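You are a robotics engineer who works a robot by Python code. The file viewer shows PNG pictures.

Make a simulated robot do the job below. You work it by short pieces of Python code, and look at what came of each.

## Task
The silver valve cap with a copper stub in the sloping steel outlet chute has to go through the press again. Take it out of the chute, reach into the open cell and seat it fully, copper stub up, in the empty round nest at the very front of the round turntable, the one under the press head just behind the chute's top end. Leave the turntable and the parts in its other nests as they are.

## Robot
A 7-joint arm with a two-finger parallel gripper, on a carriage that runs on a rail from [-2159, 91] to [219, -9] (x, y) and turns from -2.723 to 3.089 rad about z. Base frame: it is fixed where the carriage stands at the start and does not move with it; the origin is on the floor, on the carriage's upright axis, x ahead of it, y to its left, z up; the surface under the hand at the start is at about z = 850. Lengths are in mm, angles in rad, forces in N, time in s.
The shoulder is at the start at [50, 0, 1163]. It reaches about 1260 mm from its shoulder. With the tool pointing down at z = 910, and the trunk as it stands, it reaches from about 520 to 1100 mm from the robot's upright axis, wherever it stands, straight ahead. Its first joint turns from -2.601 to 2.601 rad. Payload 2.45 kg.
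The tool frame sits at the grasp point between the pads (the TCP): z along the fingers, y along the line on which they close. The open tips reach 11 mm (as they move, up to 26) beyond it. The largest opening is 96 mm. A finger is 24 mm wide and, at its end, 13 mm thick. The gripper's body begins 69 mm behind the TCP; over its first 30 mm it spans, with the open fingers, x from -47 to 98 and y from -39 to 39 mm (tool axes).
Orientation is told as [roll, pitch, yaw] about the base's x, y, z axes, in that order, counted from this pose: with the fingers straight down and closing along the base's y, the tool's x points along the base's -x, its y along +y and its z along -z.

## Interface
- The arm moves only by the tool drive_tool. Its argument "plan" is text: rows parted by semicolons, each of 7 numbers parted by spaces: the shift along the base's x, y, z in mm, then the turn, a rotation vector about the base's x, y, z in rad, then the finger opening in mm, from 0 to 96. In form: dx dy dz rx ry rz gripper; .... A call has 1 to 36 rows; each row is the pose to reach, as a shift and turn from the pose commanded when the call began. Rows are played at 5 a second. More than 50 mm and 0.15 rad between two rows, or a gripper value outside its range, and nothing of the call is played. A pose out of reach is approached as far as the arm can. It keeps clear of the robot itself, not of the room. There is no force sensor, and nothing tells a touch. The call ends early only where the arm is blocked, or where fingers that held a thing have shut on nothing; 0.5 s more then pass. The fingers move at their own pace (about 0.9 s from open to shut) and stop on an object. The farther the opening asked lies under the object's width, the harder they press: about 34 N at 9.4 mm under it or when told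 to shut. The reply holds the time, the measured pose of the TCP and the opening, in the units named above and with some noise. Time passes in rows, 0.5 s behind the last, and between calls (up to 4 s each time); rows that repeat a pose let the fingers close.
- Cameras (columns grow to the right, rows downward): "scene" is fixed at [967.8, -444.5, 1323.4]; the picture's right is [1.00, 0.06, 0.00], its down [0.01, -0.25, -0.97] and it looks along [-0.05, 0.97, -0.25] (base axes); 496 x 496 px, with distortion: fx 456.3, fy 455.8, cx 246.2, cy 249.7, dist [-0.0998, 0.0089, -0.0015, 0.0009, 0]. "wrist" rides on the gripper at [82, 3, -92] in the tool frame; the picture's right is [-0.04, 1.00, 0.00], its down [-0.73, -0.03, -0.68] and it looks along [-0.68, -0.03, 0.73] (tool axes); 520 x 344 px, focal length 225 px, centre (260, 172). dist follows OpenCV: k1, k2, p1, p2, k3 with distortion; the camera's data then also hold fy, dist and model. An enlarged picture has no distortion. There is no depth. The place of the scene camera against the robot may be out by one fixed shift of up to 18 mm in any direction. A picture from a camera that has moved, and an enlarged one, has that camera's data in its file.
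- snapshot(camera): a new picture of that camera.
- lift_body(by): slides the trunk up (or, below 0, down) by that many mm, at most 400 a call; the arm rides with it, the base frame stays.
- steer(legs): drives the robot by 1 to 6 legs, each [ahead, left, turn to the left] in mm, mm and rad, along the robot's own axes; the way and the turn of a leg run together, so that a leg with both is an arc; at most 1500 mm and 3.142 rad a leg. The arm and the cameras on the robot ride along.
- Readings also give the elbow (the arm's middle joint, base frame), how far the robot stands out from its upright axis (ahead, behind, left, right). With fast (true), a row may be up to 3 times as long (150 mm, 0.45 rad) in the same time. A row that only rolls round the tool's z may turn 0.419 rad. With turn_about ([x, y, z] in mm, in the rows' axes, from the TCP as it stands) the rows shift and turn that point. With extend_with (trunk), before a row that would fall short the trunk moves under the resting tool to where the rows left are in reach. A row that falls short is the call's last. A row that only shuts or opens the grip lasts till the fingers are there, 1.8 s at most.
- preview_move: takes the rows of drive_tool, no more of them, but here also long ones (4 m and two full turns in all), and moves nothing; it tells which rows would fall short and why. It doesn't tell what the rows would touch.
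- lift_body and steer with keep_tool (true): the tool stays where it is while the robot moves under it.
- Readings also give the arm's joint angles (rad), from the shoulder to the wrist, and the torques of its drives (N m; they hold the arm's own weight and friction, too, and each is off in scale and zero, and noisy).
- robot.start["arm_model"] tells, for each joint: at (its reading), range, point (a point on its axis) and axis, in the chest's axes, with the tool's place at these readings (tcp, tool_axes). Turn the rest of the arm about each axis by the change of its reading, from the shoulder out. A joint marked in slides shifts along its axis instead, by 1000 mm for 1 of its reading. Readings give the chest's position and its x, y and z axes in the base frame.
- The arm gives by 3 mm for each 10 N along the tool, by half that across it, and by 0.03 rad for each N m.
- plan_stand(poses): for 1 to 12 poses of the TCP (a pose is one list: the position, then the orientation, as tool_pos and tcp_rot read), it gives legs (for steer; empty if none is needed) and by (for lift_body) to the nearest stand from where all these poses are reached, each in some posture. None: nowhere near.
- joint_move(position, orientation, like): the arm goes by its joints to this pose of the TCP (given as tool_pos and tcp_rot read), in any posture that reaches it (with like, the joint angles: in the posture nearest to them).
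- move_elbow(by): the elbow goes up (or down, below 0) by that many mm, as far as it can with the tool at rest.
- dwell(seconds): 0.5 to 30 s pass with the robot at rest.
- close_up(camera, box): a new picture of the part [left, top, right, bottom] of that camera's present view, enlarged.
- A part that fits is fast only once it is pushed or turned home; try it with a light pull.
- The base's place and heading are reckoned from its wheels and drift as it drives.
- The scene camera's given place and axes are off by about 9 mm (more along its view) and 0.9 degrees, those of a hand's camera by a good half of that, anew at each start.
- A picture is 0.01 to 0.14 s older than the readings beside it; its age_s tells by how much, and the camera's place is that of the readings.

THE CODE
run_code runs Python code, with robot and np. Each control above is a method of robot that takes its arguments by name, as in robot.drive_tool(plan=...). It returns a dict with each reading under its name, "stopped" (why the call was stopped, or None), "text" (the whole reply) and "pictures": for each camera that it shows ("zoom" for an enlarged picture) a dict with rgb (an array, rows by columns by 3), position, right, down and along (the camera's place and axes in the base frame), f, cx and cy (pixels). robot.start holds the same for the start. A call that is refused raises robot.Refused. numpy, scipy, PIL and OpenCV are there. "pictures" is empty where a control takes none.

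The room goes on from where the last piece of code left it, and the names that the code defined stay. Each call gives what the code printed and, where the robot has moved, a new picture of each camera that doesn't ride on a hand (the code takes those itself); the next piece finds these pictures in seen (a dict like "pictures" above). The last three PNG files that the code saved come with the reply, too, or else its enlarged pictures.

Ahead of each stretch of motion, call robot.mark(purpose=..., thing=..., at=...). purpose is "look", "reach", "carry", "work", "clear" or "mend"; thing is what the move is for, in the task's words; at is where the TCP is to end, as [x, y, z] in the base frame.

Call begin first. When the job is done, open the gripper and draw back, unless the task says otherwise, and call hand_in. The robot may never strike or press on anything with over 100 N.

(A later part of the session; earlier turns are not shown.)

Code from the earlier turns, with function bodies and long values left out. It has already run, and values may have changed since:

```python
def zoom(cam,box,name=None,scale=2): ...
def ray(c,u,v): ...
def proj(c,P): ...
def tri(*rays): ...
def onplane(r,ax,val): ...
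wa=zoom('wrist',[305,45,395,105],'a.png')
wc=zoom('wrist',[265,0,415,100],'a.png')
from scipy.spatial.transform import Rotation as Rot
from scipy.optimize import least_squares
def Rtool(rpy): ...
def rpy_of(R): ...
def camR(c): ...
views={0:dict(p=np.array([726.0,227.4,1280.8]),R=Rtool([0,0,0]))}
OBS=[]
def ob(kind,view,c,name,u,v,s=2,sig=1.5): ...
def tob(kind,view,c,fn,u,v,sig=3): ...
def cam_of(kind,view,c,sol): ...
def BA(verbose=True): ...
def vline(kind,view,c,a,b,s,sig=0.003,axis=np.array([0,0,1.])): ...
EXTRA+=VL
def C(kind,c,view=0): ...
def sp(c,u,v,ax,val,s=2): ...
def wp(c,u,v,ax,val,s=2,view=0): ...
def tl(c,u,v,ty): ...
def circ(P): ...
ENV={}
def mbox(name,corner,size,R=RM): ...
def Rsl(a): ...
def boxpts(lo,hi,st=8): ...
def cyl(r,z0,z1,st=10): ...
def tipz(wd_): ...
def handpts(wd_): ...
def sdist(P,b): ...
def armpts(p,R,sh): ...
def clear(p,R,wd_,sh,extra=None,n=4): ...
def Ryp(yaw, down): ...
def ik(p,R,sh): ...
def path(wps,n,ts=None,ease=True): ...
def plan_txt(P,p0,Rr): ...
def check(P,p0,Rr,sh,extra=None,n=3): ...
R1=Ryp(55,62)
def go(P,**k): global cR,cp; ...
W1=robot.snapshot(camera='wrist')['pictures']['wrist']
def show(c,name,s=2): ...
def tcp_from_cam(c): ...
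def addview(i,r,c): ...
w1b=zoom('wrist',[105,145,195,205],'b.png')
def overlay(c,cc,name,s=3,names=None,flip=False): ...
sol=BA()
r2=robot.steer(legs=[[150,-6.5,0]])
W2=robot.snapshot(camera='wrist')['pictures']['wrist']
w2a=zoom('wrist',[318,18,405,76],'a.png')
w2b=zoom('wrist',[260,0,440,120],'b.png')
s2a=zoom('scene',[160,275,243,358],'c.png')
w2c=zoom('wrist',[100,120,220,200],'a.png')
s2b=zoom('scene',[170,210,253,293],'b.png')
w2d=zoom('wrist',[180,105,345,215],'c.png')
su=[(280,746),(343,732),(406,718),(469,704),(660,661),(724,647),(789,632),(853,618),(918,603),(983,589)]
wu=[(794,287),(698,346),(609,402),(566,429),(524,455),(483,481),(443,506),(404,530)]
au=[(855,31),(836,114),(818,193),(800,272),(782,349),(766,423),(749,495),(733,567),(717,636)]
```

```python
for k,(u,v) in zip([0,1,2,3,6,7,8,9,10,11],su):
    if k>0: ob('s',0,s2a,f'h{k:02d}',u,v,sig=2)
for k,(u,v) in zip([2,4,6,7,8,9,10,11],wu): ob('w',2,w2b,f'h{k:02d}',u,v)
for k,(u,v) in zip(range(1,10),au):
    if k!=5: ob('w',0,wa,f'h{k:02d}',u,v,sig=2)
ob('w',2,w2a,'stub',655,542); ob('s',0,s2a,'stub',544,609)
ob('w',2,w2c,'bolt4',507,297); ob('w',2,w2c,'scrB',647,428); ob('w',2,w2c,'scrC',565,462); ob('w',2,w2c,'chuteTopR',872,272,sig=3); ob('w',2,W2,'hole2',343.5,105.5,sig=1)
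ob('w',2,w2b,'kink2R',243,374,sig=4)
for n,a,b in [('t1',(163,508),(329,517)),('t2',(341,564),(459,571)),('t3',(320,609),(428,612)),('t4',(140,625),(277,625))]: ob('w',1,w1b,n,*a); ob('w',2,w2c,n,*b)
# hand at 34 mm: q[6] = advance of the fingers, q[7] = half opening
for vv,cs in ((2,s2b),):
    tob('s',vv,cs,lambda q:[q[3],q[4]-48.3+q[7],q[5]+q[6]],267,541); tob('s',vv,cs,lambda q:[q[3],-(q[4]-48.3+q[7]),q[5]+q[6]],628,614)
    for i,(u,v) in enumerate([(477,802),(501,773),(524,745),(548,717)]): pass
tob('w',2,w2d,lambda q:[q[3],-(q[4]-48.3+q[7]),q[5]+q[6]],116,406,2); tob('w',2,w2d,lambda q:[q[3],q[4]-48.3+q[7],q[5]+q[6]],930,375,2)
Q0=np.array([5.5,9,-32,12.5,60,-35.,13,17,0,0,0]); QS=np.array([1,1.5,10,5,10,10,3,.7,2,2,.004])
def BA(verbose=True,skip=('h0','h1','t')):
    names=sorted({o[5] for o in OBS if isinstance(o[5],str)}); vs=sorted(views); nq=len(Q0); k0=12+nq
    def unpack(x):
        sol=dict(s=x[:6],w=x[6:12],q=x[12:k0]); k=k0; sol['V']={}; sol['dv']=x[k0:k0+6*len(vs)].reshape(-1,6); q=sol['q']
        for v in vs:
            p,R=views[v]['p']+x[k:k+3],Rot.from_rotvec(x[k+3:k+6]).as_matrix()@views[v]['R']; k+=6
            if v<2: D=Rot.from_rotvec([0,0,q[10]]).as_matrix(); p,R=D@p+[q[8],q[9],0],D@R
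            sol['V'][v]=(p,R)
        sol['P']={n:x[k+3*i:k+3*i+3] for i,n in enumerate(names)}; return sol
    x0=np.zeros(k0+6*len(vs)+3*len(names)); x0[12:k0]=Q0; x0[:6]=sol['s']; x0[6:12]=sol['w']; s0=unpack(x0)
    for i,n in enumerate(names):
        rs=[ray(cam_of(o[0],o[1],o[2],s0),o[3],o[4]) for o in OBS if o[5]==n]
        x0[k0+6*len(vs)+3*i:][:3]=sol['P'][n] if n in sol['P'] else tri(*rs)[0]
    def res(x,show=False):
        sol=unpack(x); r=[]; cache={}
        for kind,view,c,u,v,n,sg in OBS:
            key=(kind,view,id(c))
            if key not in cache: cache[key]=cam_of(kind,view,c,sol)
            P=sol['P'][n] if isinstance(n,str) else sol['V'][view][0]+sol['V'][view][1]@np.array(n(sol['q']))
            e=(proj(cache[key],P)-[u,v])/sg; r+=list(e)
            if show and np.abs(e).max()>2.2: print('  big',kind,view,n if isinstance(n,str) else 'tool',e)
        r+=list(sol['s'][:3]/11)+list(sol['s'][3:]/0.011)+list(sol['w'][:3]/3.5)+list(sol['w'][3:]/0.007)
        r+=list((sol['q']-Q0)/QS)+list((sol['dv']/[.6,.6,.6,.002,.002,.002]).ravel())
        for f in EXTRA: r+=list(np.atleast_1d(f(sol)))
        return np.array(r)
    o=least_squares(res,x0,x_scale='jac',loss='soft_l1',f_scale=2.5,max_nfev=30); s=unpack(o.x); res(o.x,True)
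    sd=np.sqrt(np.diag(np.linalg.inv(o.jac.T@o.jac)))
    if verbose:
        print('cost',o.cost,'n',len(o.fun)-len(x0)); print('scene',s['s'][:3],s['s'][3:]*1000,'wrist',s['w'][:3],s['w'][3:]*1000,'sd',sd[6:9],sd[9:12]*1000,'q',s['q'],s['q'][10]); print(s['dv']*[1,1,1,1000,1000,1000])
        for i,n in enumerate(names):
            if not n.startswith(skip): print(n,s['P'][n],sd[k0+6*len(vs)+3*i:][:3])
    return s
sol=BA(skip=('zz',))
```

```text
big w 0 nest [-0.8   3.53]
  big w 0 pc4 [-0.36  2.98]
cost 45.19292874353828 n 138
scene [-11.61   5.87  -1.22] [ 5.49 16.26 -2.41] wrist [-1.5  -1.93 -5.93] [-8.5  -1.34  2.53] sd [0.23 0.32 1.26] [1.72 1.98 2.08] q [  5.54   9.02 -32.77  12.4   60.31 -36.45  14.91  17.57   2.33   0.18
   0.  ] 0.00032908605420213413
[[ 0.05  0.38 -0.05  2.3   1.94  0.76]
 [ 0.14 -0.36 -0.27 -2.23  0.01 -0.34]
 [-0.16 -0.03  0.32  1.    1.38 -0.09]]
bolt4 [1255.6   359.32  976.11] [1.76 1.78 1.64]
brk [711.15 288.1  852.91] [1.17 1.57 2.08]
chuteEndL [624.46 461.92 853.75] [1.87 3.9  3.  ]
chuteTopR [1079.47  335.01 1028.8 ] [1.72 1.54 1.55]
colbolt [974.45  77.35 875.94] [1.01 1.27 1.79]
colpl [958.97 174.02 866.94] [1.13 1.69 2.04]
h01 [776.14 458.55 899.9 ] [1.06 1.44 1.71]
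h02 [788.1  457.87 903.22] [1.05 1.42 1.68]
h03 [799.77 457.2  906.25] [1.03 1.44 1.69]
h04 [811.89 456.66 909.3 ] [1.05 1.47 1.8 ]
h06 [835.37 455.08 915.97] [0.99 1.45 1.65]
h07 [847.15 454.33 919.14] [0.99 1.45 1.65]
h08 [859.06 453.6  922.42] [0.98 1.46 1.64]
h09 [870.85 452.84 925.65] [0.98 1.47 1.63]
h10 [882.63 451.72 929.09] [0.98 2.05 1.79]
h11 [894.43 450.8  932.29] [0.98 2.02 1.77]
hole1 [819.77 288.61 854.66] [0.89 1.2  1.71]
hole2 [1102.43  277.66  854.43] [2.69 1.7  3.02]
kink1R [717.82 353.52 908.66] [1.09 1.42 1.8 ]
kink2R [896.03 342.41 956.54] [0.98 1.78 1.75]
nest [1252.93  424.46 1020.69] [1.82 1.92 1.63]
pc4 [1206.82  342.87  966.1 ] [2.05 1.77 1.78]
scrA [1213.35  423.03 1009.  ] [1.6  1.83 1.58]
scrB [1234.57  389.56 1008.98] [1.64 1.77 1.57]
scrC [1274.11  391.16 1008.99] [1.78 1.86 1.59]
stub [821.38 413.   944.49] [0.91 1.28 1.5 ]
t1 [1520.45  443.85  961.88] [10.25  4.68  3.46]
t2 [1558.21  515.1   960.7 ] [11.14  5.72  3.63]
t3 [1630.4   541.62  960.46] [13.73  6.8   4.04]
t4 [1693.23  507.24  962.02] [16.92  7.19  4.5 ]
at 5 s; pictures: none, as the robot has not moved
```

```python
def ringres(cc,pts,c0,axis,r,s=2):
    a=np.cross(axis,[0,1,0]); a/=np.linalg.norm(a); b=np.cross(axis,a); t=np.linspace(0,2*np.pi,361)
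    U=proj(cc,c0+r*(np.outer(np.cos(t),a)+np.outer(np.sin(t),b)))*s; out=[]
    for p_ in pts:
        i=np.argmin(((U[:-1]+U[1:])/2-p_).__pow__(2).sum(1)); e=U[i+1]-U[i]; d_=p_-U[i]; out.append((e[0]*d_[1]-e[1]*d_[0])/np.linalg.norm(e))
    return out
cw2,cw0,cs=C('w',w2a,2),C('w',wa,0),C('s',s2a)
D=[(cw2,'fl',[(310,385),(325,325),(365,255),(430,190),(500,146),(570,126),(620,133),(655,165),(667,210),(655,275),(625,332),(320,440),(350,472),(395,480),(450,468)]),
(cw2,'bot',[(560,108),(500,120),(300,380),(600,113)]),(cw2,'col',[(462,418),(475,375),(515,332),(570,309),(600,317),(609,345),(478,446)]),
(cw2,'top',[(600,575),(612,540),(650,505),(688,492),(709,510),(700,548),(665,579),(625,591)]),
(cw0,'fl',[(470,268),(520,257),(570,268),(605,295),(624,340),(590,465),(545,500)]),(cw0,'col',[(480,405),(491,370),(520,349),(545,345),(495,442),(520,450)]),
(cw0,'top',[(563,420),(603,375),(638,410),(598,457),(575,389),(627,440)]),(cs,'top',[(509,620),(579,599),(560,592),(528,627)]),(cs,'col',[(547,785),(646,757)])]
def f(x):
    axis=np.array([x[3],x[4],1]); axis/=np.linalg.norm(axis); g=dict(top=(0,x[5]),col=(x[6],x[7]),fl=(x[8],x[9]),bot=(x[10],x[9]))
    return np.concatenate([ringres(cc,np.array(p_,float),x[:3]-axis*g[k][0],axis,g[k][1]) for cc,k,p_ in D])
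o=least_squares(f,[*sol['P']['stub'],-.26,.01,6.5,30,9,45,22.5,48],x_scale=[1,1,1,.01,.01,1,1,1,1,1,1]); print(o.x,o.x[3:5]*1000,np.sqrt(np.mean(o.fun**2)))
print('plate',[tri(ray(C('s',s2a),a[0]/2,a[1]/2),ray(C('w',w2b,2),b[0]/2,b[1]/2)) for a,b in [((306,571),(735,182)),((285,199),(823,482)),((344,106),(837,620)),((324,568),(718,192)),((301,200),(803,487)),((361,108),(820,622)),((381,463),(756,405))]])
print('R wall top',[tri(ray(C('s',s2a),u/2,v/2),(sol['P']['kink1R'],(sol['P']['kink2R']-sol['P']['kink1R'])/np.linalg.norm(sol['P']['kink2R']-sol['P']['kink1R']))) for u,v in [(262,864),(600,790),(940,716)]])
print([sp(s2a,u,v,1,y) for u,v,y in [(262,864,349.3),(600,790,345.8),(940,716,342.4)]])
print([wp(w2b,u,v,1,y,view=2) for u,v,y in [(750,12,349.3),(500,195,345.8),(250,373,342.4)]])
print([wp(wc,u,v,1,y,view=0) for u,v,y in [(456,105,353.5),(421,380,349)]])
print('post',wp(wc,158,195,2,853),wp(wc,147,340,2,853),wp(wc,283,196,2,853),wp(w2b,755,5,1,321,view=2),wp(w2b,968,686,1,321,view=2), sp(s2a,205,10,1,321),sp(s2a,263,980,1,321))
print('post in view 1',wp(W1,500,10,0,788,view=1),wp(W1,506,500,0,788,view=1),wp(W1,580,10,0,749,view=1),wp(W1,620,450,0,749,view=1))
```

```text
[821.35 412.59 944.95  -0.27   0.01   6.37  31.     8.9   44.63  22.12
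  48.38] [-271.91    7.96] 1.1957538839290711
plate [(array([799.08, 321.94, 991.02]), [0.054070695432448475, 0.05407069543238028]), (array([ 798.84,  322.21, 1051.45]), [0.08541191761119873, 0.08541191761114841]), (array([ 800.77,  362.38, 1052.8 ]), [0.136394030811059, 0.13639403081090487]), (array([801.79, 321.79, 991.54]), [0.0909073996644432, 0.09090739966478233]), (array([ 801.4 ,  321.45, 1051.56]), [0.058563888469451285, 0.058563888469551496]), (array([ 803.34,  362.26, 1052.37]), [0.060011348820657937, 0.060011348820585314]), (array([801.36, 388.2 , 983.23]), [2.789626505703448, 2.7896265057035574])]
R wall top [(array([783.67, 349.68, 927.02]), [0.700346526860891, 0.7003465268611827]), (array([839.77, 346.22, 942.18]), [0.792623808491224, 0.7926238084910787]), (array([894.89, 342.8 , 957.04]), [0.8499639705169272, 0.8499639705170928])]
[array([783.66, 349.3 , 927.97]), array([839.71, 345.8 , 943.24]), array([894.77, 342.4 , 958.15])]
[array([788.52, 349.3 , 928.13]), array([836.96, 345.8 , 942.69]), array([893.74, 342.4 , 957.66])]
[array([718.58, 353.5 , 909.32]), array([776.33, 349.  , 930.61])]
post [745.26 285.32 853.  ] [783.45 283.54 853.  ] [747.06 321.75 853.  ] [789.84 321.   958.76] [ 789.86  321.   1090.8 ] [ 788.43  321.   1081.69] [788.99 321.   922.24]
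post in view 1 [788.   288.81 874.03] [ 788.    286.27 1181.06] [749.   328.1  864.16] [ 749.    322.04 1160.79]
at 5 s; pictures: none, as the robot has not moved
```

```python
STUB=o.x[:3].copy(); AX=np.array([o.x[3],o.x[4]+.003,1]); AX/=np.linalg.norm(AX)
SH=np.array([200,-6.3,1163.5]); cp=np.array([873.9,216.3,1133.7]); cR=Rot.from_rotvec([0,0,.004]).as_matrix()@R1
mbox('post',[745,284,850],[43.5,41,1200]); mbox('plate',[795,321,989.5],[7.5,43,64.5]); mbox('table',[715,-400,700],[900,1400,155])
mbox('cable',[968,102,880],[40,62,570]); mbox('column',[1005,97,850],[230,70,600]); mbox('hose',[898,482,850],[46,46,600])
mbox('nestbody',[1204,379,950],[94,94,59.5]); mbox('nestring',[1221,395,1000],[62,62,20.5]); mbox('turntable',[1195,320,935],[400,200,31])
RC=Rot.from_rotvec([0,0,-0.0623]).as_matrix()
for nm,p,L,a in [('c0',[616,360,852],118,30),('c1',[717.5,353.5,910.3],185,15.1),('c2',[895.5,342.4,958],199,21.5)]:
    R=RC@Rot.from_rotvec([0,-np.radians(a),0]).as_matrix(); p=np.array(p,float)
    mbox(nm+'R',p+R@[0,-2.5,0],[L,5,-46],R); mbox(nm+'L',p+R@[0,108,0],[L,5,-46],R); mbox(nm+'F',p+R@[0,-4,-38],[L,116,-8],R)
Rcap=Rot.align_vectors([AX],[[0,0,1]])[0].as_matrix()
def tipz(wd_):
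    return 11+np.sqrt(45**2-(wd_/2-14.6)**2)-np.sqrt(45**2-(48-14.6)**2)
print([round(tipz(x),1) for x in (96,34,28,12)])
for al in (22,25,28,31):
    for yaw in (112,120,128,136,144):
        R=Rcap@Ryp(yaw,al); p=STUB-AX*11-R[:,2]*14
        print('grasp',al,yaw,ik(p,R,SH),clear(p,R,28,SH,n=6))
```

```text
[np.float64(11.0), np.float64(25.8), np.float64(25.8), np.float64(25.0)]
grasp 22 112 (724, 1.45, 1.1) [(-0.7, 'body', 'plate'), (3.1, 'body', 'c1R'), (4.3, 'finger', 'c1R'), (4.5, 'box', 'plate'), (7.1, 'body', 'c2R'), (12.1, 'body', 'post')]
grasp 22 120 (752, 1.57, 1.05) [(3.1, 'body', 'c1R'), (4.1, 'finger', 'c1R'), (6.5, 'body', 'plate'), (7.3, 'body', 'c2R'), (13.7, 'box', 'plate'), (15.1, 'finger', 'c1L')]
grasp 22 128 (778, 1.69, 1.0) [(3.1, 'body', 'c1R'), (4.4, 'finger', 'c1R'), (8.2, 'body', 'c2R'), (13.5, 'finger', 'c1L'), (14.3, 'cam', 'c2F'), (15.4, 'cam', 'c2R')]
grasp 22 136 (804, 1.79, 0.94) [(1.8, 'cam', 'c2F'), (2.1, 'cam', 'c2R'), (3.1, 'body', 'c1R'), (5.4, 'finger', 'c1R'), (8.9, 'body', 'c2R'), (12.4, 'finger', 'c1L')]
grasp 22 144 (829, 1.9, 0.88) [(-4.0, 'cam', 'c2F'), (-2.5, 'cam', 'c2R'), (3.1, 'body', 'c1R'), (7.2, 'finger', 'c1R'), (8.9, 'body', 'c2R'), (11.9, 'finger', 'c1L')]
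grasp 25 112 (720, 1.43, 1.05) [(-3.6, 'body', 'plate'), (2.0, 'box', 'plate'), (7.0, 'finger', 'c1R'), (7.7, 'body', 'c1R'), (10.6, 'body', 'post'), (10.7, 'body', 'c2R')]
grasp 25 120 (746, 1.55, 1.0) [(3.9, 'body', 'plate'), (6.3, 'finger', 'c1R'), (7.6, 'body', 'c1R'), (10.7, 'box', 'plate'), (11.9, 'body', 'c2R'), (14.7, 'finger', 'c1L')]
grasp 25 128 (773, 1.66, 0.95) [(6.3, 'finger', 'c1R'), (7.7, 'body', 'c1R'), (13.0, 'finger', 'c1L'), (13.1, 'body', 'c2R'), (14.0, 'body', 'plate'), (16.5, 'cam', 'c2R')]
grasp 25 136 (798, 1.77, 0.9) [(3.0, 'cam', 'c2R'), (4.4, 'cam', 'c2F'), (7.3, 'finger', 'c1R'), (7.7, 'body', 'c1R'), (12.0, 'finger', 'c1L'), (13.7, 'body', 'c2R')]
grasp 25 144 (822, 1.87, 0.83) [(-4.0, 'cam', 'c2F'), (-2.4, 'cam', 'c2R'), (7.7, 'body', 'c1R'), (9.4, 'finger', 'c1R'), (11.5, 'finger', 'c1L'), (13.6, 'body', 'c2R')]
grasp 28 112 (715, 1.41, 1.0) [(-3.6, 'body', 'plate'), (-0.5, 'box', 'plate'), (7.9, 'finger', 'plate'), (8.5, 'finger', 'c1R'), (9.1, 'body', 'post'), (12.2, 'body', 'c1R')]
grasp 28 120 (742, 1.53, 0.96) [(1.4, 'body', 'plate'), (7.5, 'finger', 'c1R'), (7.7, 'box', 'plate'), (12.1, 'body', 'c1R'), (13.2, 'finger', 'plate'), (14.3, 'finger', 'c1L')]
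grasp 28 128 (767, 1.64, 0.91) [(7.5, 'finger', 'c1R'), (11.2, 'body', 'plate'), (12.2, 'body', 'c1R'), (12.7, 'finger', 'c1L'), (15.7, 'box', 'plate'), (17.4, 'cam', 'c2R')]
grasp 28 136 (792, 1.75, 0.85) [(3.8, 'cam', 'c2R'), (7.1, 'cam', 'c2F'), (8.4, 'finger', 'c1R'), (11.7, 'finger', 'c1L'), (12.2, 'body', 'c1R'), (18.1, 'finger', 'c1F')]
grasp 28 144 (816, 1.84, 0.79) [(-3.8, 'cam', 'c2F'), (-2.3, 'cam', 'c2R'), (10.3, 'finger', 'c1R'), (11.2, 'finger', 'c1L'), (12.2, 'body', 'c1R'), (12.4, 'arm', 'post')]
grasp 31 112 (711, 1.39, 0.95) [(-3.7, 'body', 'plate'), (-3.1, 'box', 'plate'), (4.5, 'finger', 'plate'), (7.5, 'body', 'post'), (10.2, 'finger', 'c1R'), (16.2, 'finger', 'c1L')]
grasp 31 120 (737, 1.51, 0.91) [(-1.1, 'body', 'plate'), (4.6, 'box', 'plate'), (9.3, 'finger', 'c1R'), (9.9, 'finger', 'plate'), (14.0, 'finger', 'c1L'), (16.6, 'body', 'c1R')]
grasp 31 128 (762, 1.62, 0.86) [(8.3, 'body', 'plate'), (9.2, 'finger', 'c1R'), (12.1, 'box', 'plate'), (12.4, 'finger', 'c1L'), (16.6, 'body', 'c1R'), (16.6, 'finger', 'plate')]
grasp 31 136 (787, 1.72, 0.81) [(4.3, 'cam', 'c2R'), (9.9, 'finger', 'c1R'), (10.0, 'cam', 'c2F'), (11.4, 'finger', 'c1L'), (16.6, 'body', 'c1R'), (17.5, 'body', 'plate')]
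grasp 31 144 (810, 1.82, 0.75) [(-3.8, 'cam', 'c2F'), (-2.4, 'cam', 'c2R'), (7.9, 'arm', 'post'), (11.0, 'finger', 'c1L'), (11.6, 'finger', 'c1R'), (16.6, 'body', 'c1R')]
at 5 s; pictures: none, as the robot has not moved
```

```python
AL=28; RG=Rcap@Ryp(130,AL); pG=STUB-AX*10.5-RG[:,2]*14
pPre=pG+np.array([16,-12,40])
P2=path([(cp,cR,34),(pPre,RG,28)],13)
check(P2,cp,cR,SH)
print(robot.preview_move(plan=plan_txt(P2+[(pG,RG,28)],cp,cR))['text'])
check(path([(pPre,RG,28),(pG,RG,28)],5),pPre,RG,SH)
```

```text
[ 875.  227. 1128.] 34 step 12 0.054 (655, 1.44, 0.36) [(65.3, 'finger', 'post'), (65.5, 'body', 'post'), (75.0, 'body', 'cable')]
[ 877.  242. 1119.] 33 step 18 0.082 (660, 1.43, 0.4) [(59.2, 'body', 'post'), (59.6, 'finger', 'post'), (75.8, 'box', 'post')]
[ 878.  261. 1107.] 33 step 22 0.105 (668, 1.43, 0.46) [(53.0, 'body', 'post'), (53.9, 'finger', 'post'), (70.1, 'box', 'post')]
[ 878.  282. 1094.] 32 step 25 0.122 (677, 1.42, 0.53) [(48.4, 'body', 'post'), (49.7, 'finger', 'post'), (56.8, 'finger', 'plate')]
[ 877.  303. 1080.] 32 step 26 0.135 (688, 1.43, 0.6) [(45.7, 'body', 'post'), (47.3, 'finger', 'plate'), (48.0, 'finger', 'post')]
[ 874.  324. 1066.] 31 step 25 0.143 (700, 1.45, 0.67) [(39.0, 'finger', 'plate'), (44.6, 'body', 'post'), (46.9, 'finger', 'post')]
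[ 870.  342. 1051.] 31 step 24 0.145 (714, 1.48, 0.74) [(31.8, 'finger', 'plate'), (40.8, 'wrist', 'cable'), (42.7, 'body', 'post')]
[ 865.  358. 1037.] 30 step 22 0.143 (727, 1.52, 0.79) [(24.9, 'finger', 'plate'), (32.3, 'wrist', 'cable'), (41.2, 'body', 'post')]
[ 860.  370. 1023.] 30 step 19 0.135 (741, 1.57, 0.83) [(20.7, 'finger', 'plate'), (27.4, 'wrist', 'cable'), (38.8, 'body', 'plate')]
[ 855.  379. 1010.] 29 step 16 0.122 (754, 1.62, 0.86) [(17.5, 'finger', 'plate'), (26.1, 'wrist', 'cable'), (31.6, 'body', 'plate')]
[851. 385. 998.] 29 step 13 0.105 (766, 1.66, 0.88) [(15.3, 'finger', 'plate'), (27.4, 'wrist', 'cable'), (28.3, 'body', 'plate')]
[848. 389. 989.] 28 step 10 0.082 (775, 1.69, 0.89) [(14.1, 'finger', 'plate'), (29.1, 'body', 'plate'), (29.4, 'wrist', 'cable')]
[846. 391. 983.] 28 step 7 0.054 (781, 1.72, 0.89) [(13.5, 'finger', 'plate'), (26.7, 'cam', 'c2R'), (29.9, 'body', 'plate')]
every row is in reach
[844. 393. 978.] 28 step 6 0.0 (780, 1.71, 0.89) [(11.9, 'finger', 'plate'), (24.1, 'cam', 'c2R'), (27.0, 'finger', 'c1R')]
[840. 396. 969.] 28 step 10 0.0 (778, 1.7, 0.89) [(12.2, 'finger', 'plate'), (20.9, 'finger', 'c1R'), (21.1, 'cam', 'c2R')]
[836. 399. 958.] 28 step 12 0.0 (776, 1.69, 0.89) [(14.6, 'finger', 'plate'), (15.3, 'finger', 'c1R'), (18.2, 'cam', 'c2R')]
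[832. 401. 949.] 28 step 10 0.0 (775, 1.67, 0.89) [(10.5, 'finger', 'c1R'), (15.4, 'finger', 'c1L'), (15.6, 'cam', 'c2R')]
[830. 403. 943.] 28 step 6 0.0 (774, 1.67, 0.89) [(7.9, 'finger', 'c1R'), (12.5, 'finger', 'c1L'), (12.6, 'body', 'c1R')]
at 5 s; pictures: scene
```

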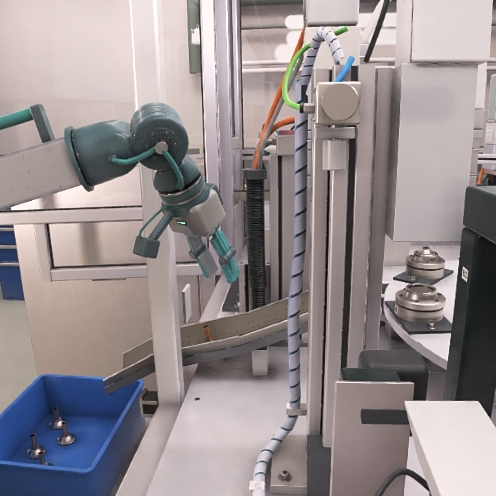

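```python
P2=path([(cp,cR,34),(pPre,RG,28)],14)
P2=[(p,R,28) for p,R,g in P2]
robot.mark(purpose='reach',thing='silver valve cap in the outlet chute',at=[float(x) for x in pG])
r3=go(P2)
W3=robot.snapshot(camera='wrist')['pictures']['wrist']; show(W3,'a.png'); addview(3,r3,W3); sol['V'][3]=(views[3]['p'],views[3]['R'])
print(tcp_from_cam(W3)[0],rpy_of(tcp_from_cam(W3)[1])*1000)
w3a=zoom('wrist',[170,20,365,150],'b.png'); s3a=zoom('scene',[170,265,253,348],'c.png')
print('stub predicted',proj(C('w',w3a,3),STUB)*2,proj(C('s',s3a),STUB)*2)
```

```text
t: 8.0
tool_pos: [844.0, 393.5, 983.8]
tcp_rot: [-0.314, -0.877, 2.536]
width: 27.4
joint angles: [-0.326, 1.51, 0.138, 0.183, 0.895, -1.716, -2.016]
joint torques: [-0.01, 24.61, -2.37, 0.0, 0.89, 0.29, 0.1]
elbow: [845.1, 215.4, 1124.1]
joints allow a turn about the tool's z of: [4.887, -0.873]
trunk travel left (down, up): [-668.0, 42.0]
robot x, y, heading: [149.6, -6.0, 0.003]
stands out: [843.0, 2524.0, 435.0, 219.0]
chest position: [150.0, -5.7, 1163.7]
chest axes: [[1.0, 0.0044, 0.0], [-0.0044, 1.0, 0.0], [0.0, 0.0, 1.0]]
commanded [846.03 391.1  983.35] [-309. -877. 2527.]
[845.53 392.11 984.26] [-314.39 -875.06 2534.39]
stub predicted [580.3  433.98] [424.81 728.85]
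at 8 s; pictures: scene, a.png, b.png, c.png
```

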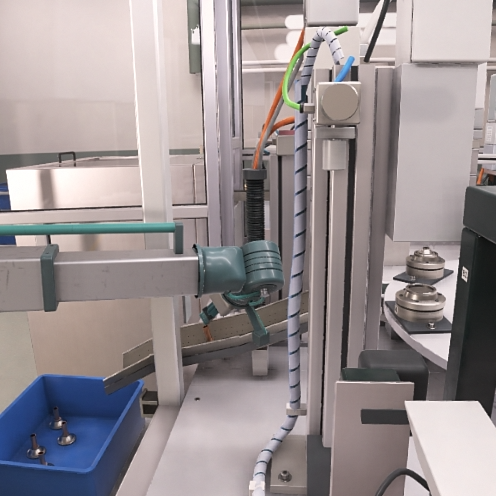

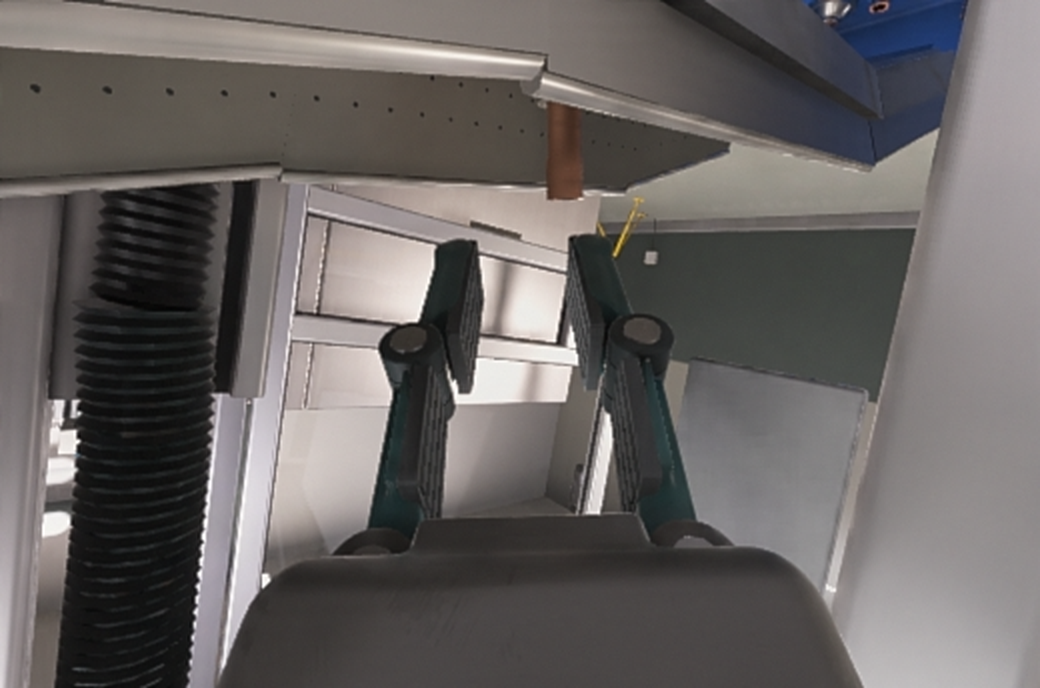

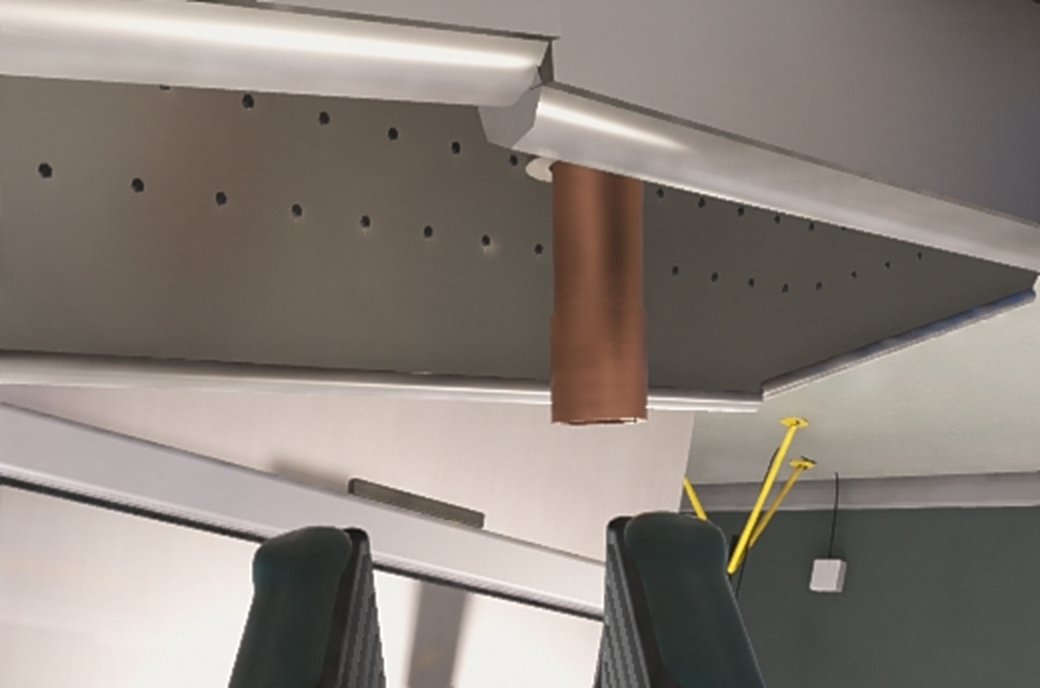

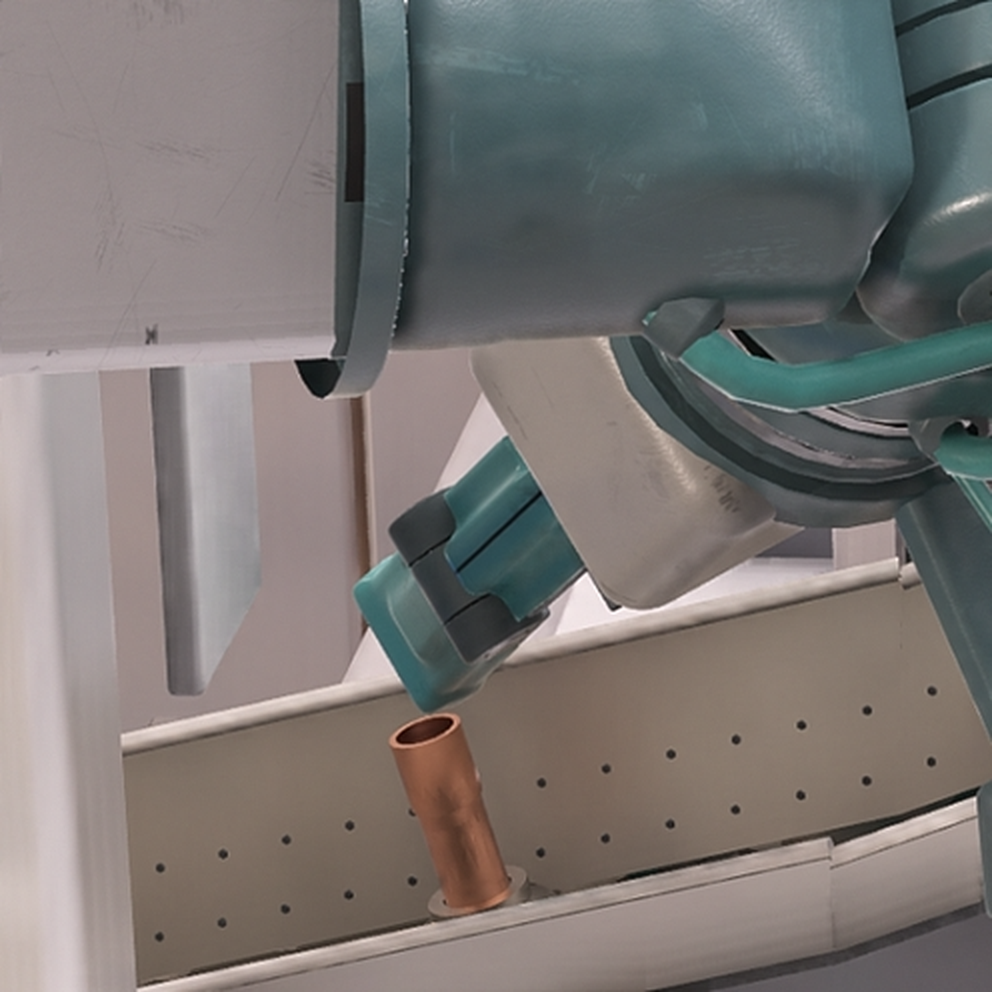

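```python
for k in (1,2,3,4,6,7,8,9,10,11): print(k,proj(C('w',w3a,3),sol['P'][f'h{k:02d}'])*2)
print(proj(C('w',w3a,3),sol['P']['kink2R'])*2, proj(C('w',W3,3),sol['P']['kink1R'])*2, (STUB-C('w',W3,3)['position'])@C('w',W3,3)['along'])
w3b=zoom('wrist',[240,48,327,106],'a.png'); w3c=zoom('wrist',[180,105,345,215],'b.png'); s3b=zoom('scene',[0,200,300,500],'c.png')
```

```text
1 [619.73 267.07]
2 [572.31 260.81]
3 [522.58 252.86]
4 [466.07 243.53]
6 [342.9  227.59]
7 [272.24 217.21]
8 [193.33 206.32]
9 [107.05 194.07]
10 [ 11.86 181.63]
11 [-95.42 165.83]
[463.51 129.89] [868.8  171.75] 153.5871439017219
Traceback (most recent call last):
  File "code28", line 4, in <module>
    w3b=zoom('wrist',[240,48,327,106],'a.png'); w3c=zoom('wrist',[180,105,345,215],'b.png'); s3b=zoom('scene',[0,200,300,500],'c.png')
                                                                                                 ~~~~^^^^^^^^^^^^^^^^^^^^^^^^^^^^^^^^^
  File "code2", line 4, in zoom
    r=robot.close_up(camera=cam,box=box); z=r['pictures']['zoom']
Refused: 500 is not a number from 0 to 496
at 8 s; pictures: a.png, b.png
```

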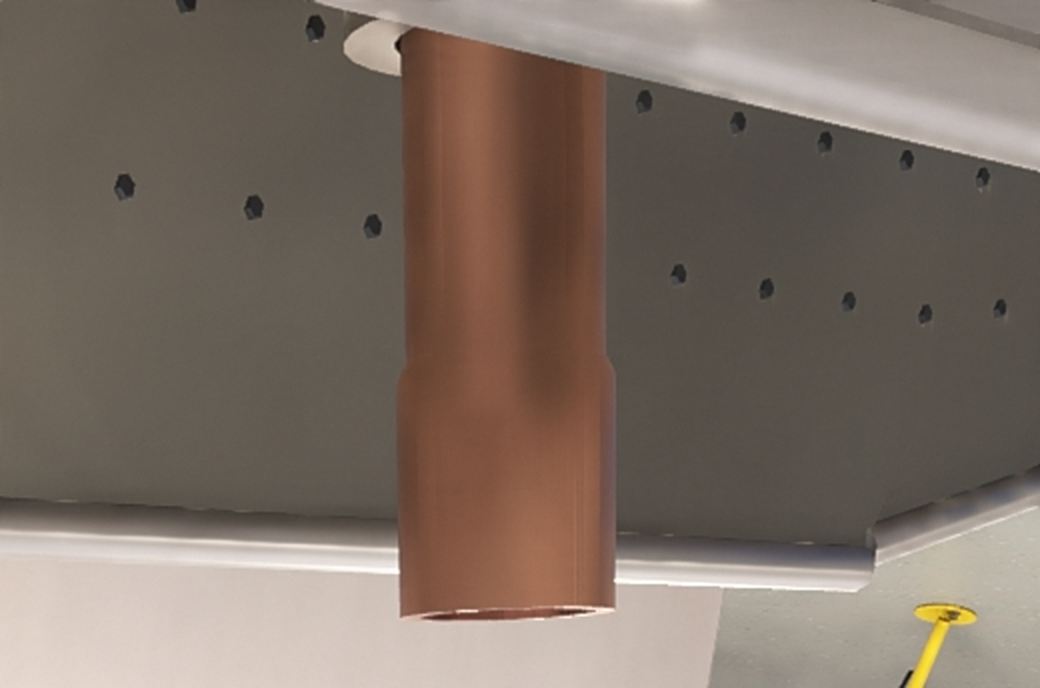

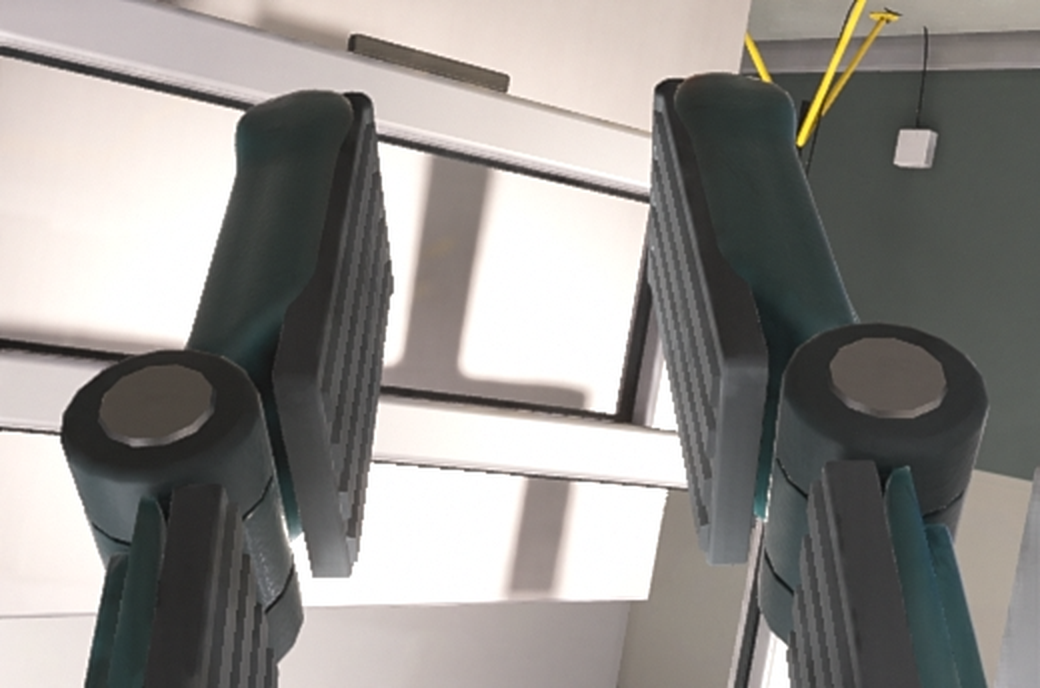

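```python
for k,(u,v) in {10:(45,171),9:(138,185),8:(221,199),7:(297,210),6:(365,222),4:(486,241),3:(538,249)}.items(): ob('w',3,w3a,f'h{k:02d}',u,v)
ob('w',3,w3b,'stub',508,613,sig=2); ob('w',3,W3,'kink1R',871,165,sig=2); ob('w',3,w3a,'kink2R',518,100,sig=15)
sol=BA()
```

```text
big w 0 nest [-0.74  3.64]
  big w 0 pc4 [-0.38  3.14]
cost 55.02104468291327 n 158
scene [-11.01   3.89   1.57] [ 2.58 17.27 -0.14] wrist [-1.65 -2.24 -7.34] [-9.63  1.44  0.38] sd [0.22 0.3  1.07] [1.61 1.72 1.96] q [  5.54   7.98 -33.93  12.5   60.26 -37.7   14.91  17.61   0.91  -0.94
   0.  ] 0.0008610057559658827
[[ 0.02  0.21 -0.19  0.51  1.05  1.29]
 [ 0.06 -0.3  -0.38 -2.15  0.7  -0.17]
 [-1.05 -0.18 -0.18  0.7   1.94  0.79]
 [ 0.97  0.26  0.85  0.01 -0.83 -0.11]]
bolt4 [1255.19  360.36  974.66] [1.39 1.57 1.2 ]
brk [708.67 287.04 852.02] [0.99 1.38 1.68]
chuteEndL [620.84 462.25 851.94] [1.6 3.7 2.6]
chuteTopR [1078.34  335.37 1028.08] [1.58 1.36 1.27]
colbolt [973.49  76.52 875.14] [0.91 1.21 1.34]
colpl [957.7  173.4  865.95] [1.02 1.6  1.65]
hole1 [817.69 287.89 853.59] [0.71 0.95 1.18]
hole2 [1101.81  277.81  852.58] [2.55 1.55 2.69]
kink1R [715.41 353.35 906.56] [0.89 0.92 1.24]
kink2R [894.39 342.55 955.44] [0.76 1.22 1.12]
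nest [1252.41  425.82 1019.31] [1.48 1.64 1.22]
pc4 [1206.25  343.68  964.77] [1.82 1.58 1.4 ]
scrA [1212.64  424.24 1007.65] [1.26 1.54 1.15]
scrB [1234.05  390.71 1007.63] [1.28 1.53 1.14]
scrC [1273.67  392.41 1007.61] [1.39 1.62 1.16]
stub [819.12 412.86 943.57] [0.71 0.83 0.97]
at 8 s; pictures: none, as the robot has not moved
```

```python
STUB=sol['P']['stub'].copy()
for k in list(ENV):
    if k[0]=='c' and k[1] in '012' or k in('plate','post'): ENV[k]=(ENV[k][0]+[-1.6,0,-1],)+ENV[k][1:]
P3_,R3_=sol['V'][3]
tgt=STUB-AX*10.5-R3_[:,2]*14; dG=tgt-P3_; print(dG, R3_.T@AX, clear(tgt,R3_,28,SH,n=6))
P=path([(cp,cR,28),(cp+dG*[.75,.75,.45],cR,28),(cp+dG,cR,28)],6)
check([(p-cp+P3_,R3_,g) for p,R,g in P],P3_,R3_,SH)
r4=go(P)
W4=robot.snapshot(camera='wrist')['pictures']['wrist']; show(W4,'a.png'); addview(4,r4,W4); sol['V'][4]=(views[4]['p'],views[4]['R'])
s4a=zoom('scene',[170,280,253,363],'c.png')
print('stub in tool',views[4]['R'].T@(STUB-AX*10.5-views[4]['p']))
```

```text
[-17.92  10.3  -42.91] [-0.88 -0.   -0.47] [(7.9, 'finger', 'c1R'), (12.2, 'finger', 'c1L'), (12.4, 'body', 'c1R'), (12.8, 'body', 'plate'), (13.6, 'cam', 'c2R'), (16.7, 'box', 'plate')]
[842. 395. 981.] 28 step 6 0.0 (779, 1.71, 0.89) [(12.7, 'finger', 'plate'), (22.7, 'cam', 'c2R'), (27.4, 'body', 'plate')]
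[837. 398. 974.] 28 step 9 0.0 (775, 1.7, 0.89) [(10.0, 'finger', 'plate'), (18.7, 'cam', 'c2R'), (21.9, 'body', 'plate')]
[832. 401. 966.] 28 step 10 0.0 (773, 1.69, 0.89) [(8.6, 'finger', 'plate'), (15.9, 'cam', 'c2R'), (17.4, 'body', 'plate')]
[830. 402. 956.] 28 step 10 0.0 (772, 1.68, 0.89) [(12.6, 'finger', 'plate'), (14.5, 'cam', 'c2R'), (14.7, 'body', 'plate')]
[828. 403. 947.] 28 step 9 0.0 (771, 1.67, 0.89) [(11.3, 'finger', 'c1R'), (13.1, 'body', 'plate'), (13.7, 'cam', 'c2R')]
[828. 403. 942.] 28 step 5 0.0 (772, 1.67, 0.89) [(7.9, 'finger', 'c1R'), (12.2, 'finger', 'c1L'), (12.4, 'body', 'c1R')]
t: 9.7
tool_pos: [828.3, 401.4, 938.9]
tcp_rot: [-0.315, -0.877, 2.535]
width: 27.4
joint angles: [-0.346, 1.452, 0.133, 0.178, 0.892, -1.665, -2.049]
joint torques: [0.21, 23.97, -4.12, -1.63, 1.01, 0.44, 0.13]
elbow: [825.9, 220.8, 1085.9]
joints allow a turn about the tool's z of: [5.061, -0.873]
trunk travel left (down, up): [-668.0, 42.0]
robot x, y, heading: [149.6, -6.0, 0.003]
stands out: [824.0, 2524.0, 444.0, 218.0]
chest position: [150.0, -5.8, 1163.7]
chest axes: [[1.0, 0.0044, 0.0], [-0.0044, 1.0, 0.0], [0.0, 0.0, 1.0]]
commanded [828.11 401.4  940.43] [-309. -877. 2527.]
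stub in tool [-3.02 -1.08 13.95]
at 10 s; pictures: scene, a.png, c.png
```

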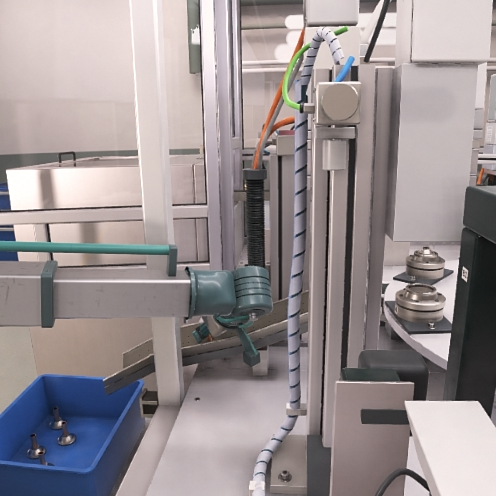

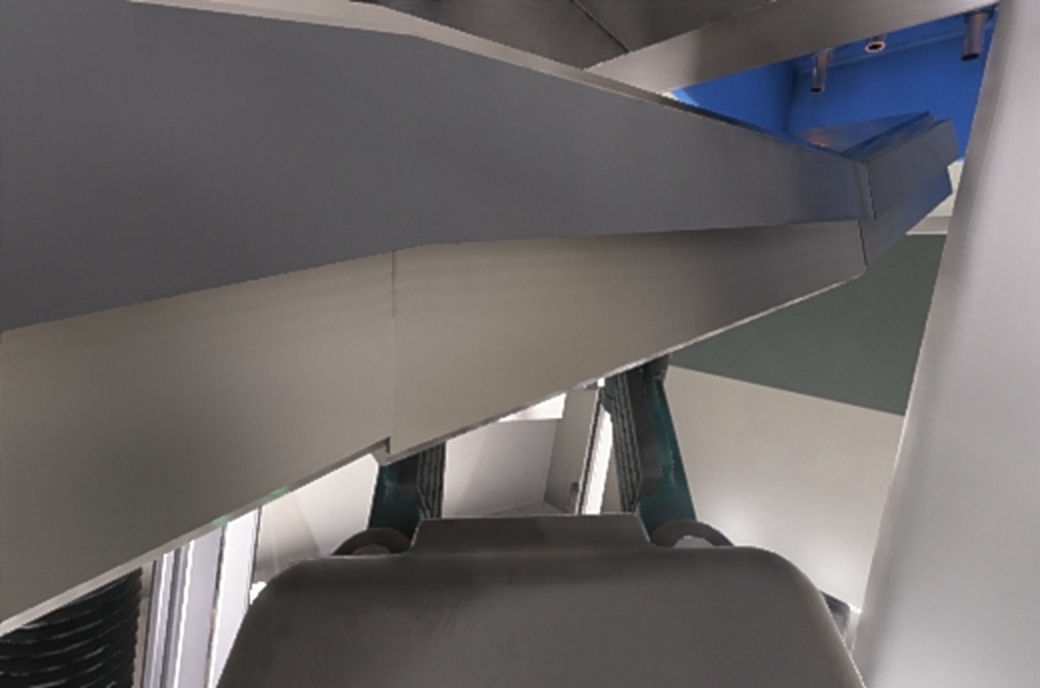

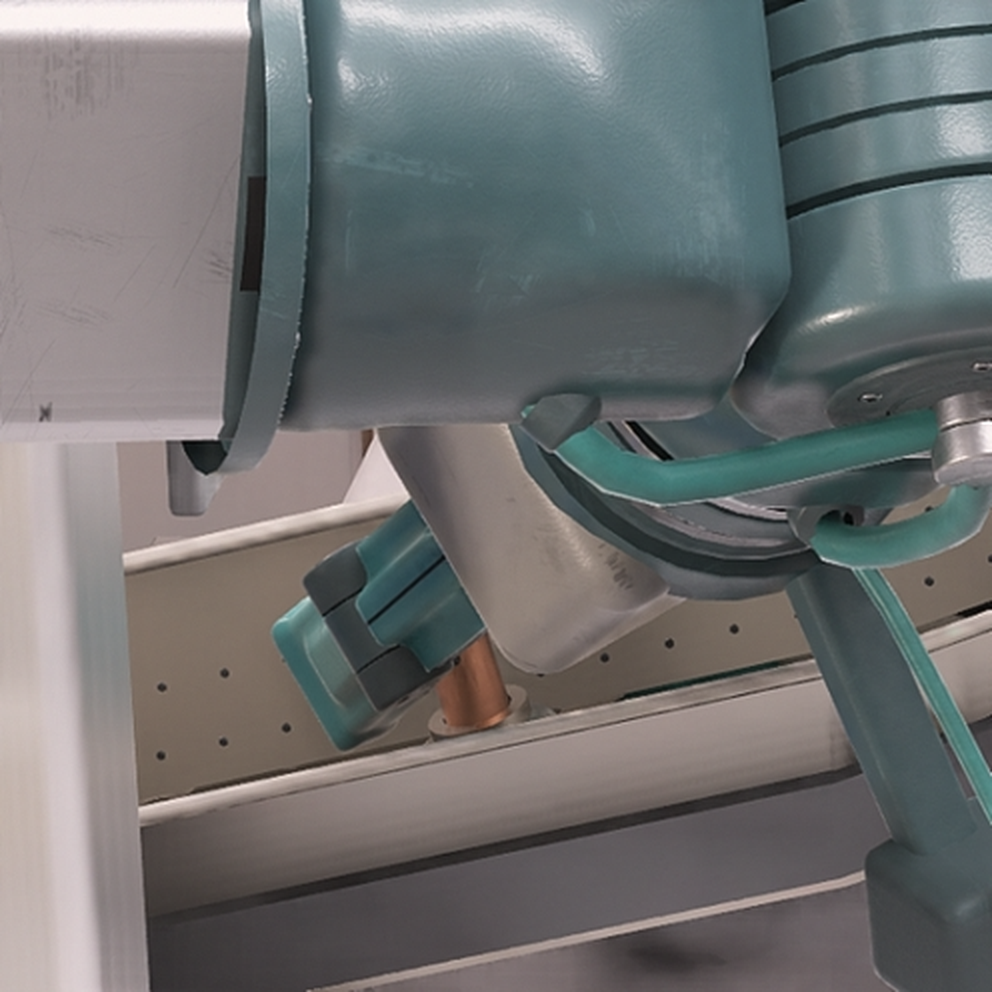

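```python
r5=go([(cp,cR,0)])
s5a=zoom('scene',[170,280,253,363],'c.png')
axT=views[4]['R'].T@AX; topT=views[4]['R'].T@(STUB-views[4]['p']); topT[1]=0
def cappts(topT,axT):
    a=np.cross(axT,[0,1,0]); a/=np.linalg.norm(a); b=np.cross(axT,a); t=np.linspace(0,2*np.pi,24)
    return np.vstack([topT-axT*h+r*(np.outer(np.cos(t),a)+np.outer(np.sin(t),b)) for h,r in [(48.4,22.2),(48.4,10),(44.6,22.2),(31,9),(0,6.4)]])
CAP=cappts(topT,axT); print(topT,axT)
N=sol['P']['nest']
for yaw in (40,43,46,49):
    RN=Ryp(yaw,AL)
    for h in (-5,10):
        p=N+[0,0,h]-RN@(topT-axT*48.4); print(yaw,h,p,ik(p,RN,SH),clear(p,RN,12,SH,CAP,n=8))
```

```text
t: 10.7
tool_pos: [828.2, 401.5, 938.8]
tcp_rot: [-0.316, -0.873, 2.536]
width: 12.1
joint angles: [-0.346, 1.452, 0.133, 0.178, 0.892, -1.665, -2.049]
joint torques: [0.66, 25.08, -3.62, -1.38, 0.92, 0.26, 0.08]
elbow: [825.4, 222.6, 1083.2]
joints allow a turn about the tool's z of: [5.061, -0.873]
trunk travel left (down, up): [-668.0, 42.0]
robot x, y, heading: [149.6, -6.0, 0.003]
stands out: [824.0, 2524.0, 439.0, 219.0]
chest position: [150.0, -5.7, 1163.7]
chest axes: [[1.0, 0.0044, 0.0], [-0.0044, 1.0, 0.0], [0.0, 0.0, 1.0]]
commanded [828.11 401.4  940.43] [-309. -877. 2527.]
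[-12.29   0.     9.02] [-0.88 -0.   -0.47]
40 -5 [1241.99  416.87 1056.09] (944, 0.6, 0.61) [(-6.3, 'cap', 'nestring'), (4.7, 'cap', 'nestbody'), (13.3, 'finger', 'nestring'), (16.2, 'wrist', 'head'), (24.3, 'finger', 'nestbody'), (27.6, 'cam', 'c2R'), (28.5, 'arm', 'head'), (31.7, 'cam', 'c2F')]
40 10 [1241.99  416.87 1071.09] (945, 0.61, 0.59) [(4.8, 'wrist', 'head'), (8.7, 'cap', 'nestring'), (16.5, 'arm', 'head'), (19.7, 'cap', 'nestbody'), (28.2, 'body', 'head'), (28.3, 'finger', 'nestring'), (33.1, 'cam', 'c2R'), (39.3, 'finger', 'nestbody')]
43 -5 [1242.47  416.34 1056.09] (949, 0.64, 0.68) [(-6.3, 'cap', 'nestring'), (4.7, 'cap', 'nestbody'), (13.3, 'finger', 'nestring'), (20.9, 'wrist', 'head'), (24.3, 'finger', 'nestbody'), (32.1, 'arm', 'head'), (33.4, 'cam', 'c2R'), (35.8, 'cam', 'c2F')]
43 10 [1242.47  416.34 1071.09] (949, 0.65, 0.66) [(7.2, 'wrist', 'head'), (8.7, 'cap', 'nestring'), (19.7, 'cap', 'nestbody'), (22.2, 'arm', 'head'), (28.3, 'finger', 'nestring'), (30.7, 'body', 'head'), (37.7, 'arm', 'cable'), (38.8, 'cam', 'c2R')]
46 -5 [1242.98  415.83 1056.09] (954, 0.68, 0.74) [(-6.3, 'cap', 'nestring'), (4.7, 'cap', 'nestbody'), (13.3, 'finger', 'nestring'), (22.9, 'wrist', 'head'), (24.3, 'finger', 'nestbody'), (29.7, 'arm', 'cable'), (36.5, 'arm', 'head'), (37.8, 'arm', 'column')]
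46 10 [1242.98  415.83 1071.09] (954, 0.69, 0.73) [(8.7, 'cap', 'nestring'), (11.4, 'wrist', 'head'), (19.7, 'cap', 'nestbody'), (28.3, 'arm', 'head'), (28.3, 'finger', 'nestring'), (29.6, 'arm', 'cable'), (34.3, 'body', 'head'), (37.8, 'arm', 'column')]
49 -5 [1243.52  415.35 1056.09] (959, 0.72, 0.79) [(-6.3, 'cap', 'nestring'), (4.7, 'cap', 'nestbody'), (13.3, 'finger', 'nestring'), (22.3, 'arm', 'cable'), (24.3, 'finger', 'nestbody'), (26.9, 'wrist', 'head'), (30.1, 'arm', 'column'), (41.4, 'arm', 'head')]
49 10 [1243.52  415.35 1071.09] (959, 0.73, 0.78) [(8.7, 'cap', 'nestring'), (16.4, 'wrist', 'head'), (19.7, 'cap', 'nestbody'), (22.3, 'arm', 'cable'), (28.3, 'finger', 'nestring'), (30.0, 'arm', 'column'), (34.3, 'arm', 'head'), (37.7, 'body', 'head')]
at 11 s; pictures: scene, c.png
```

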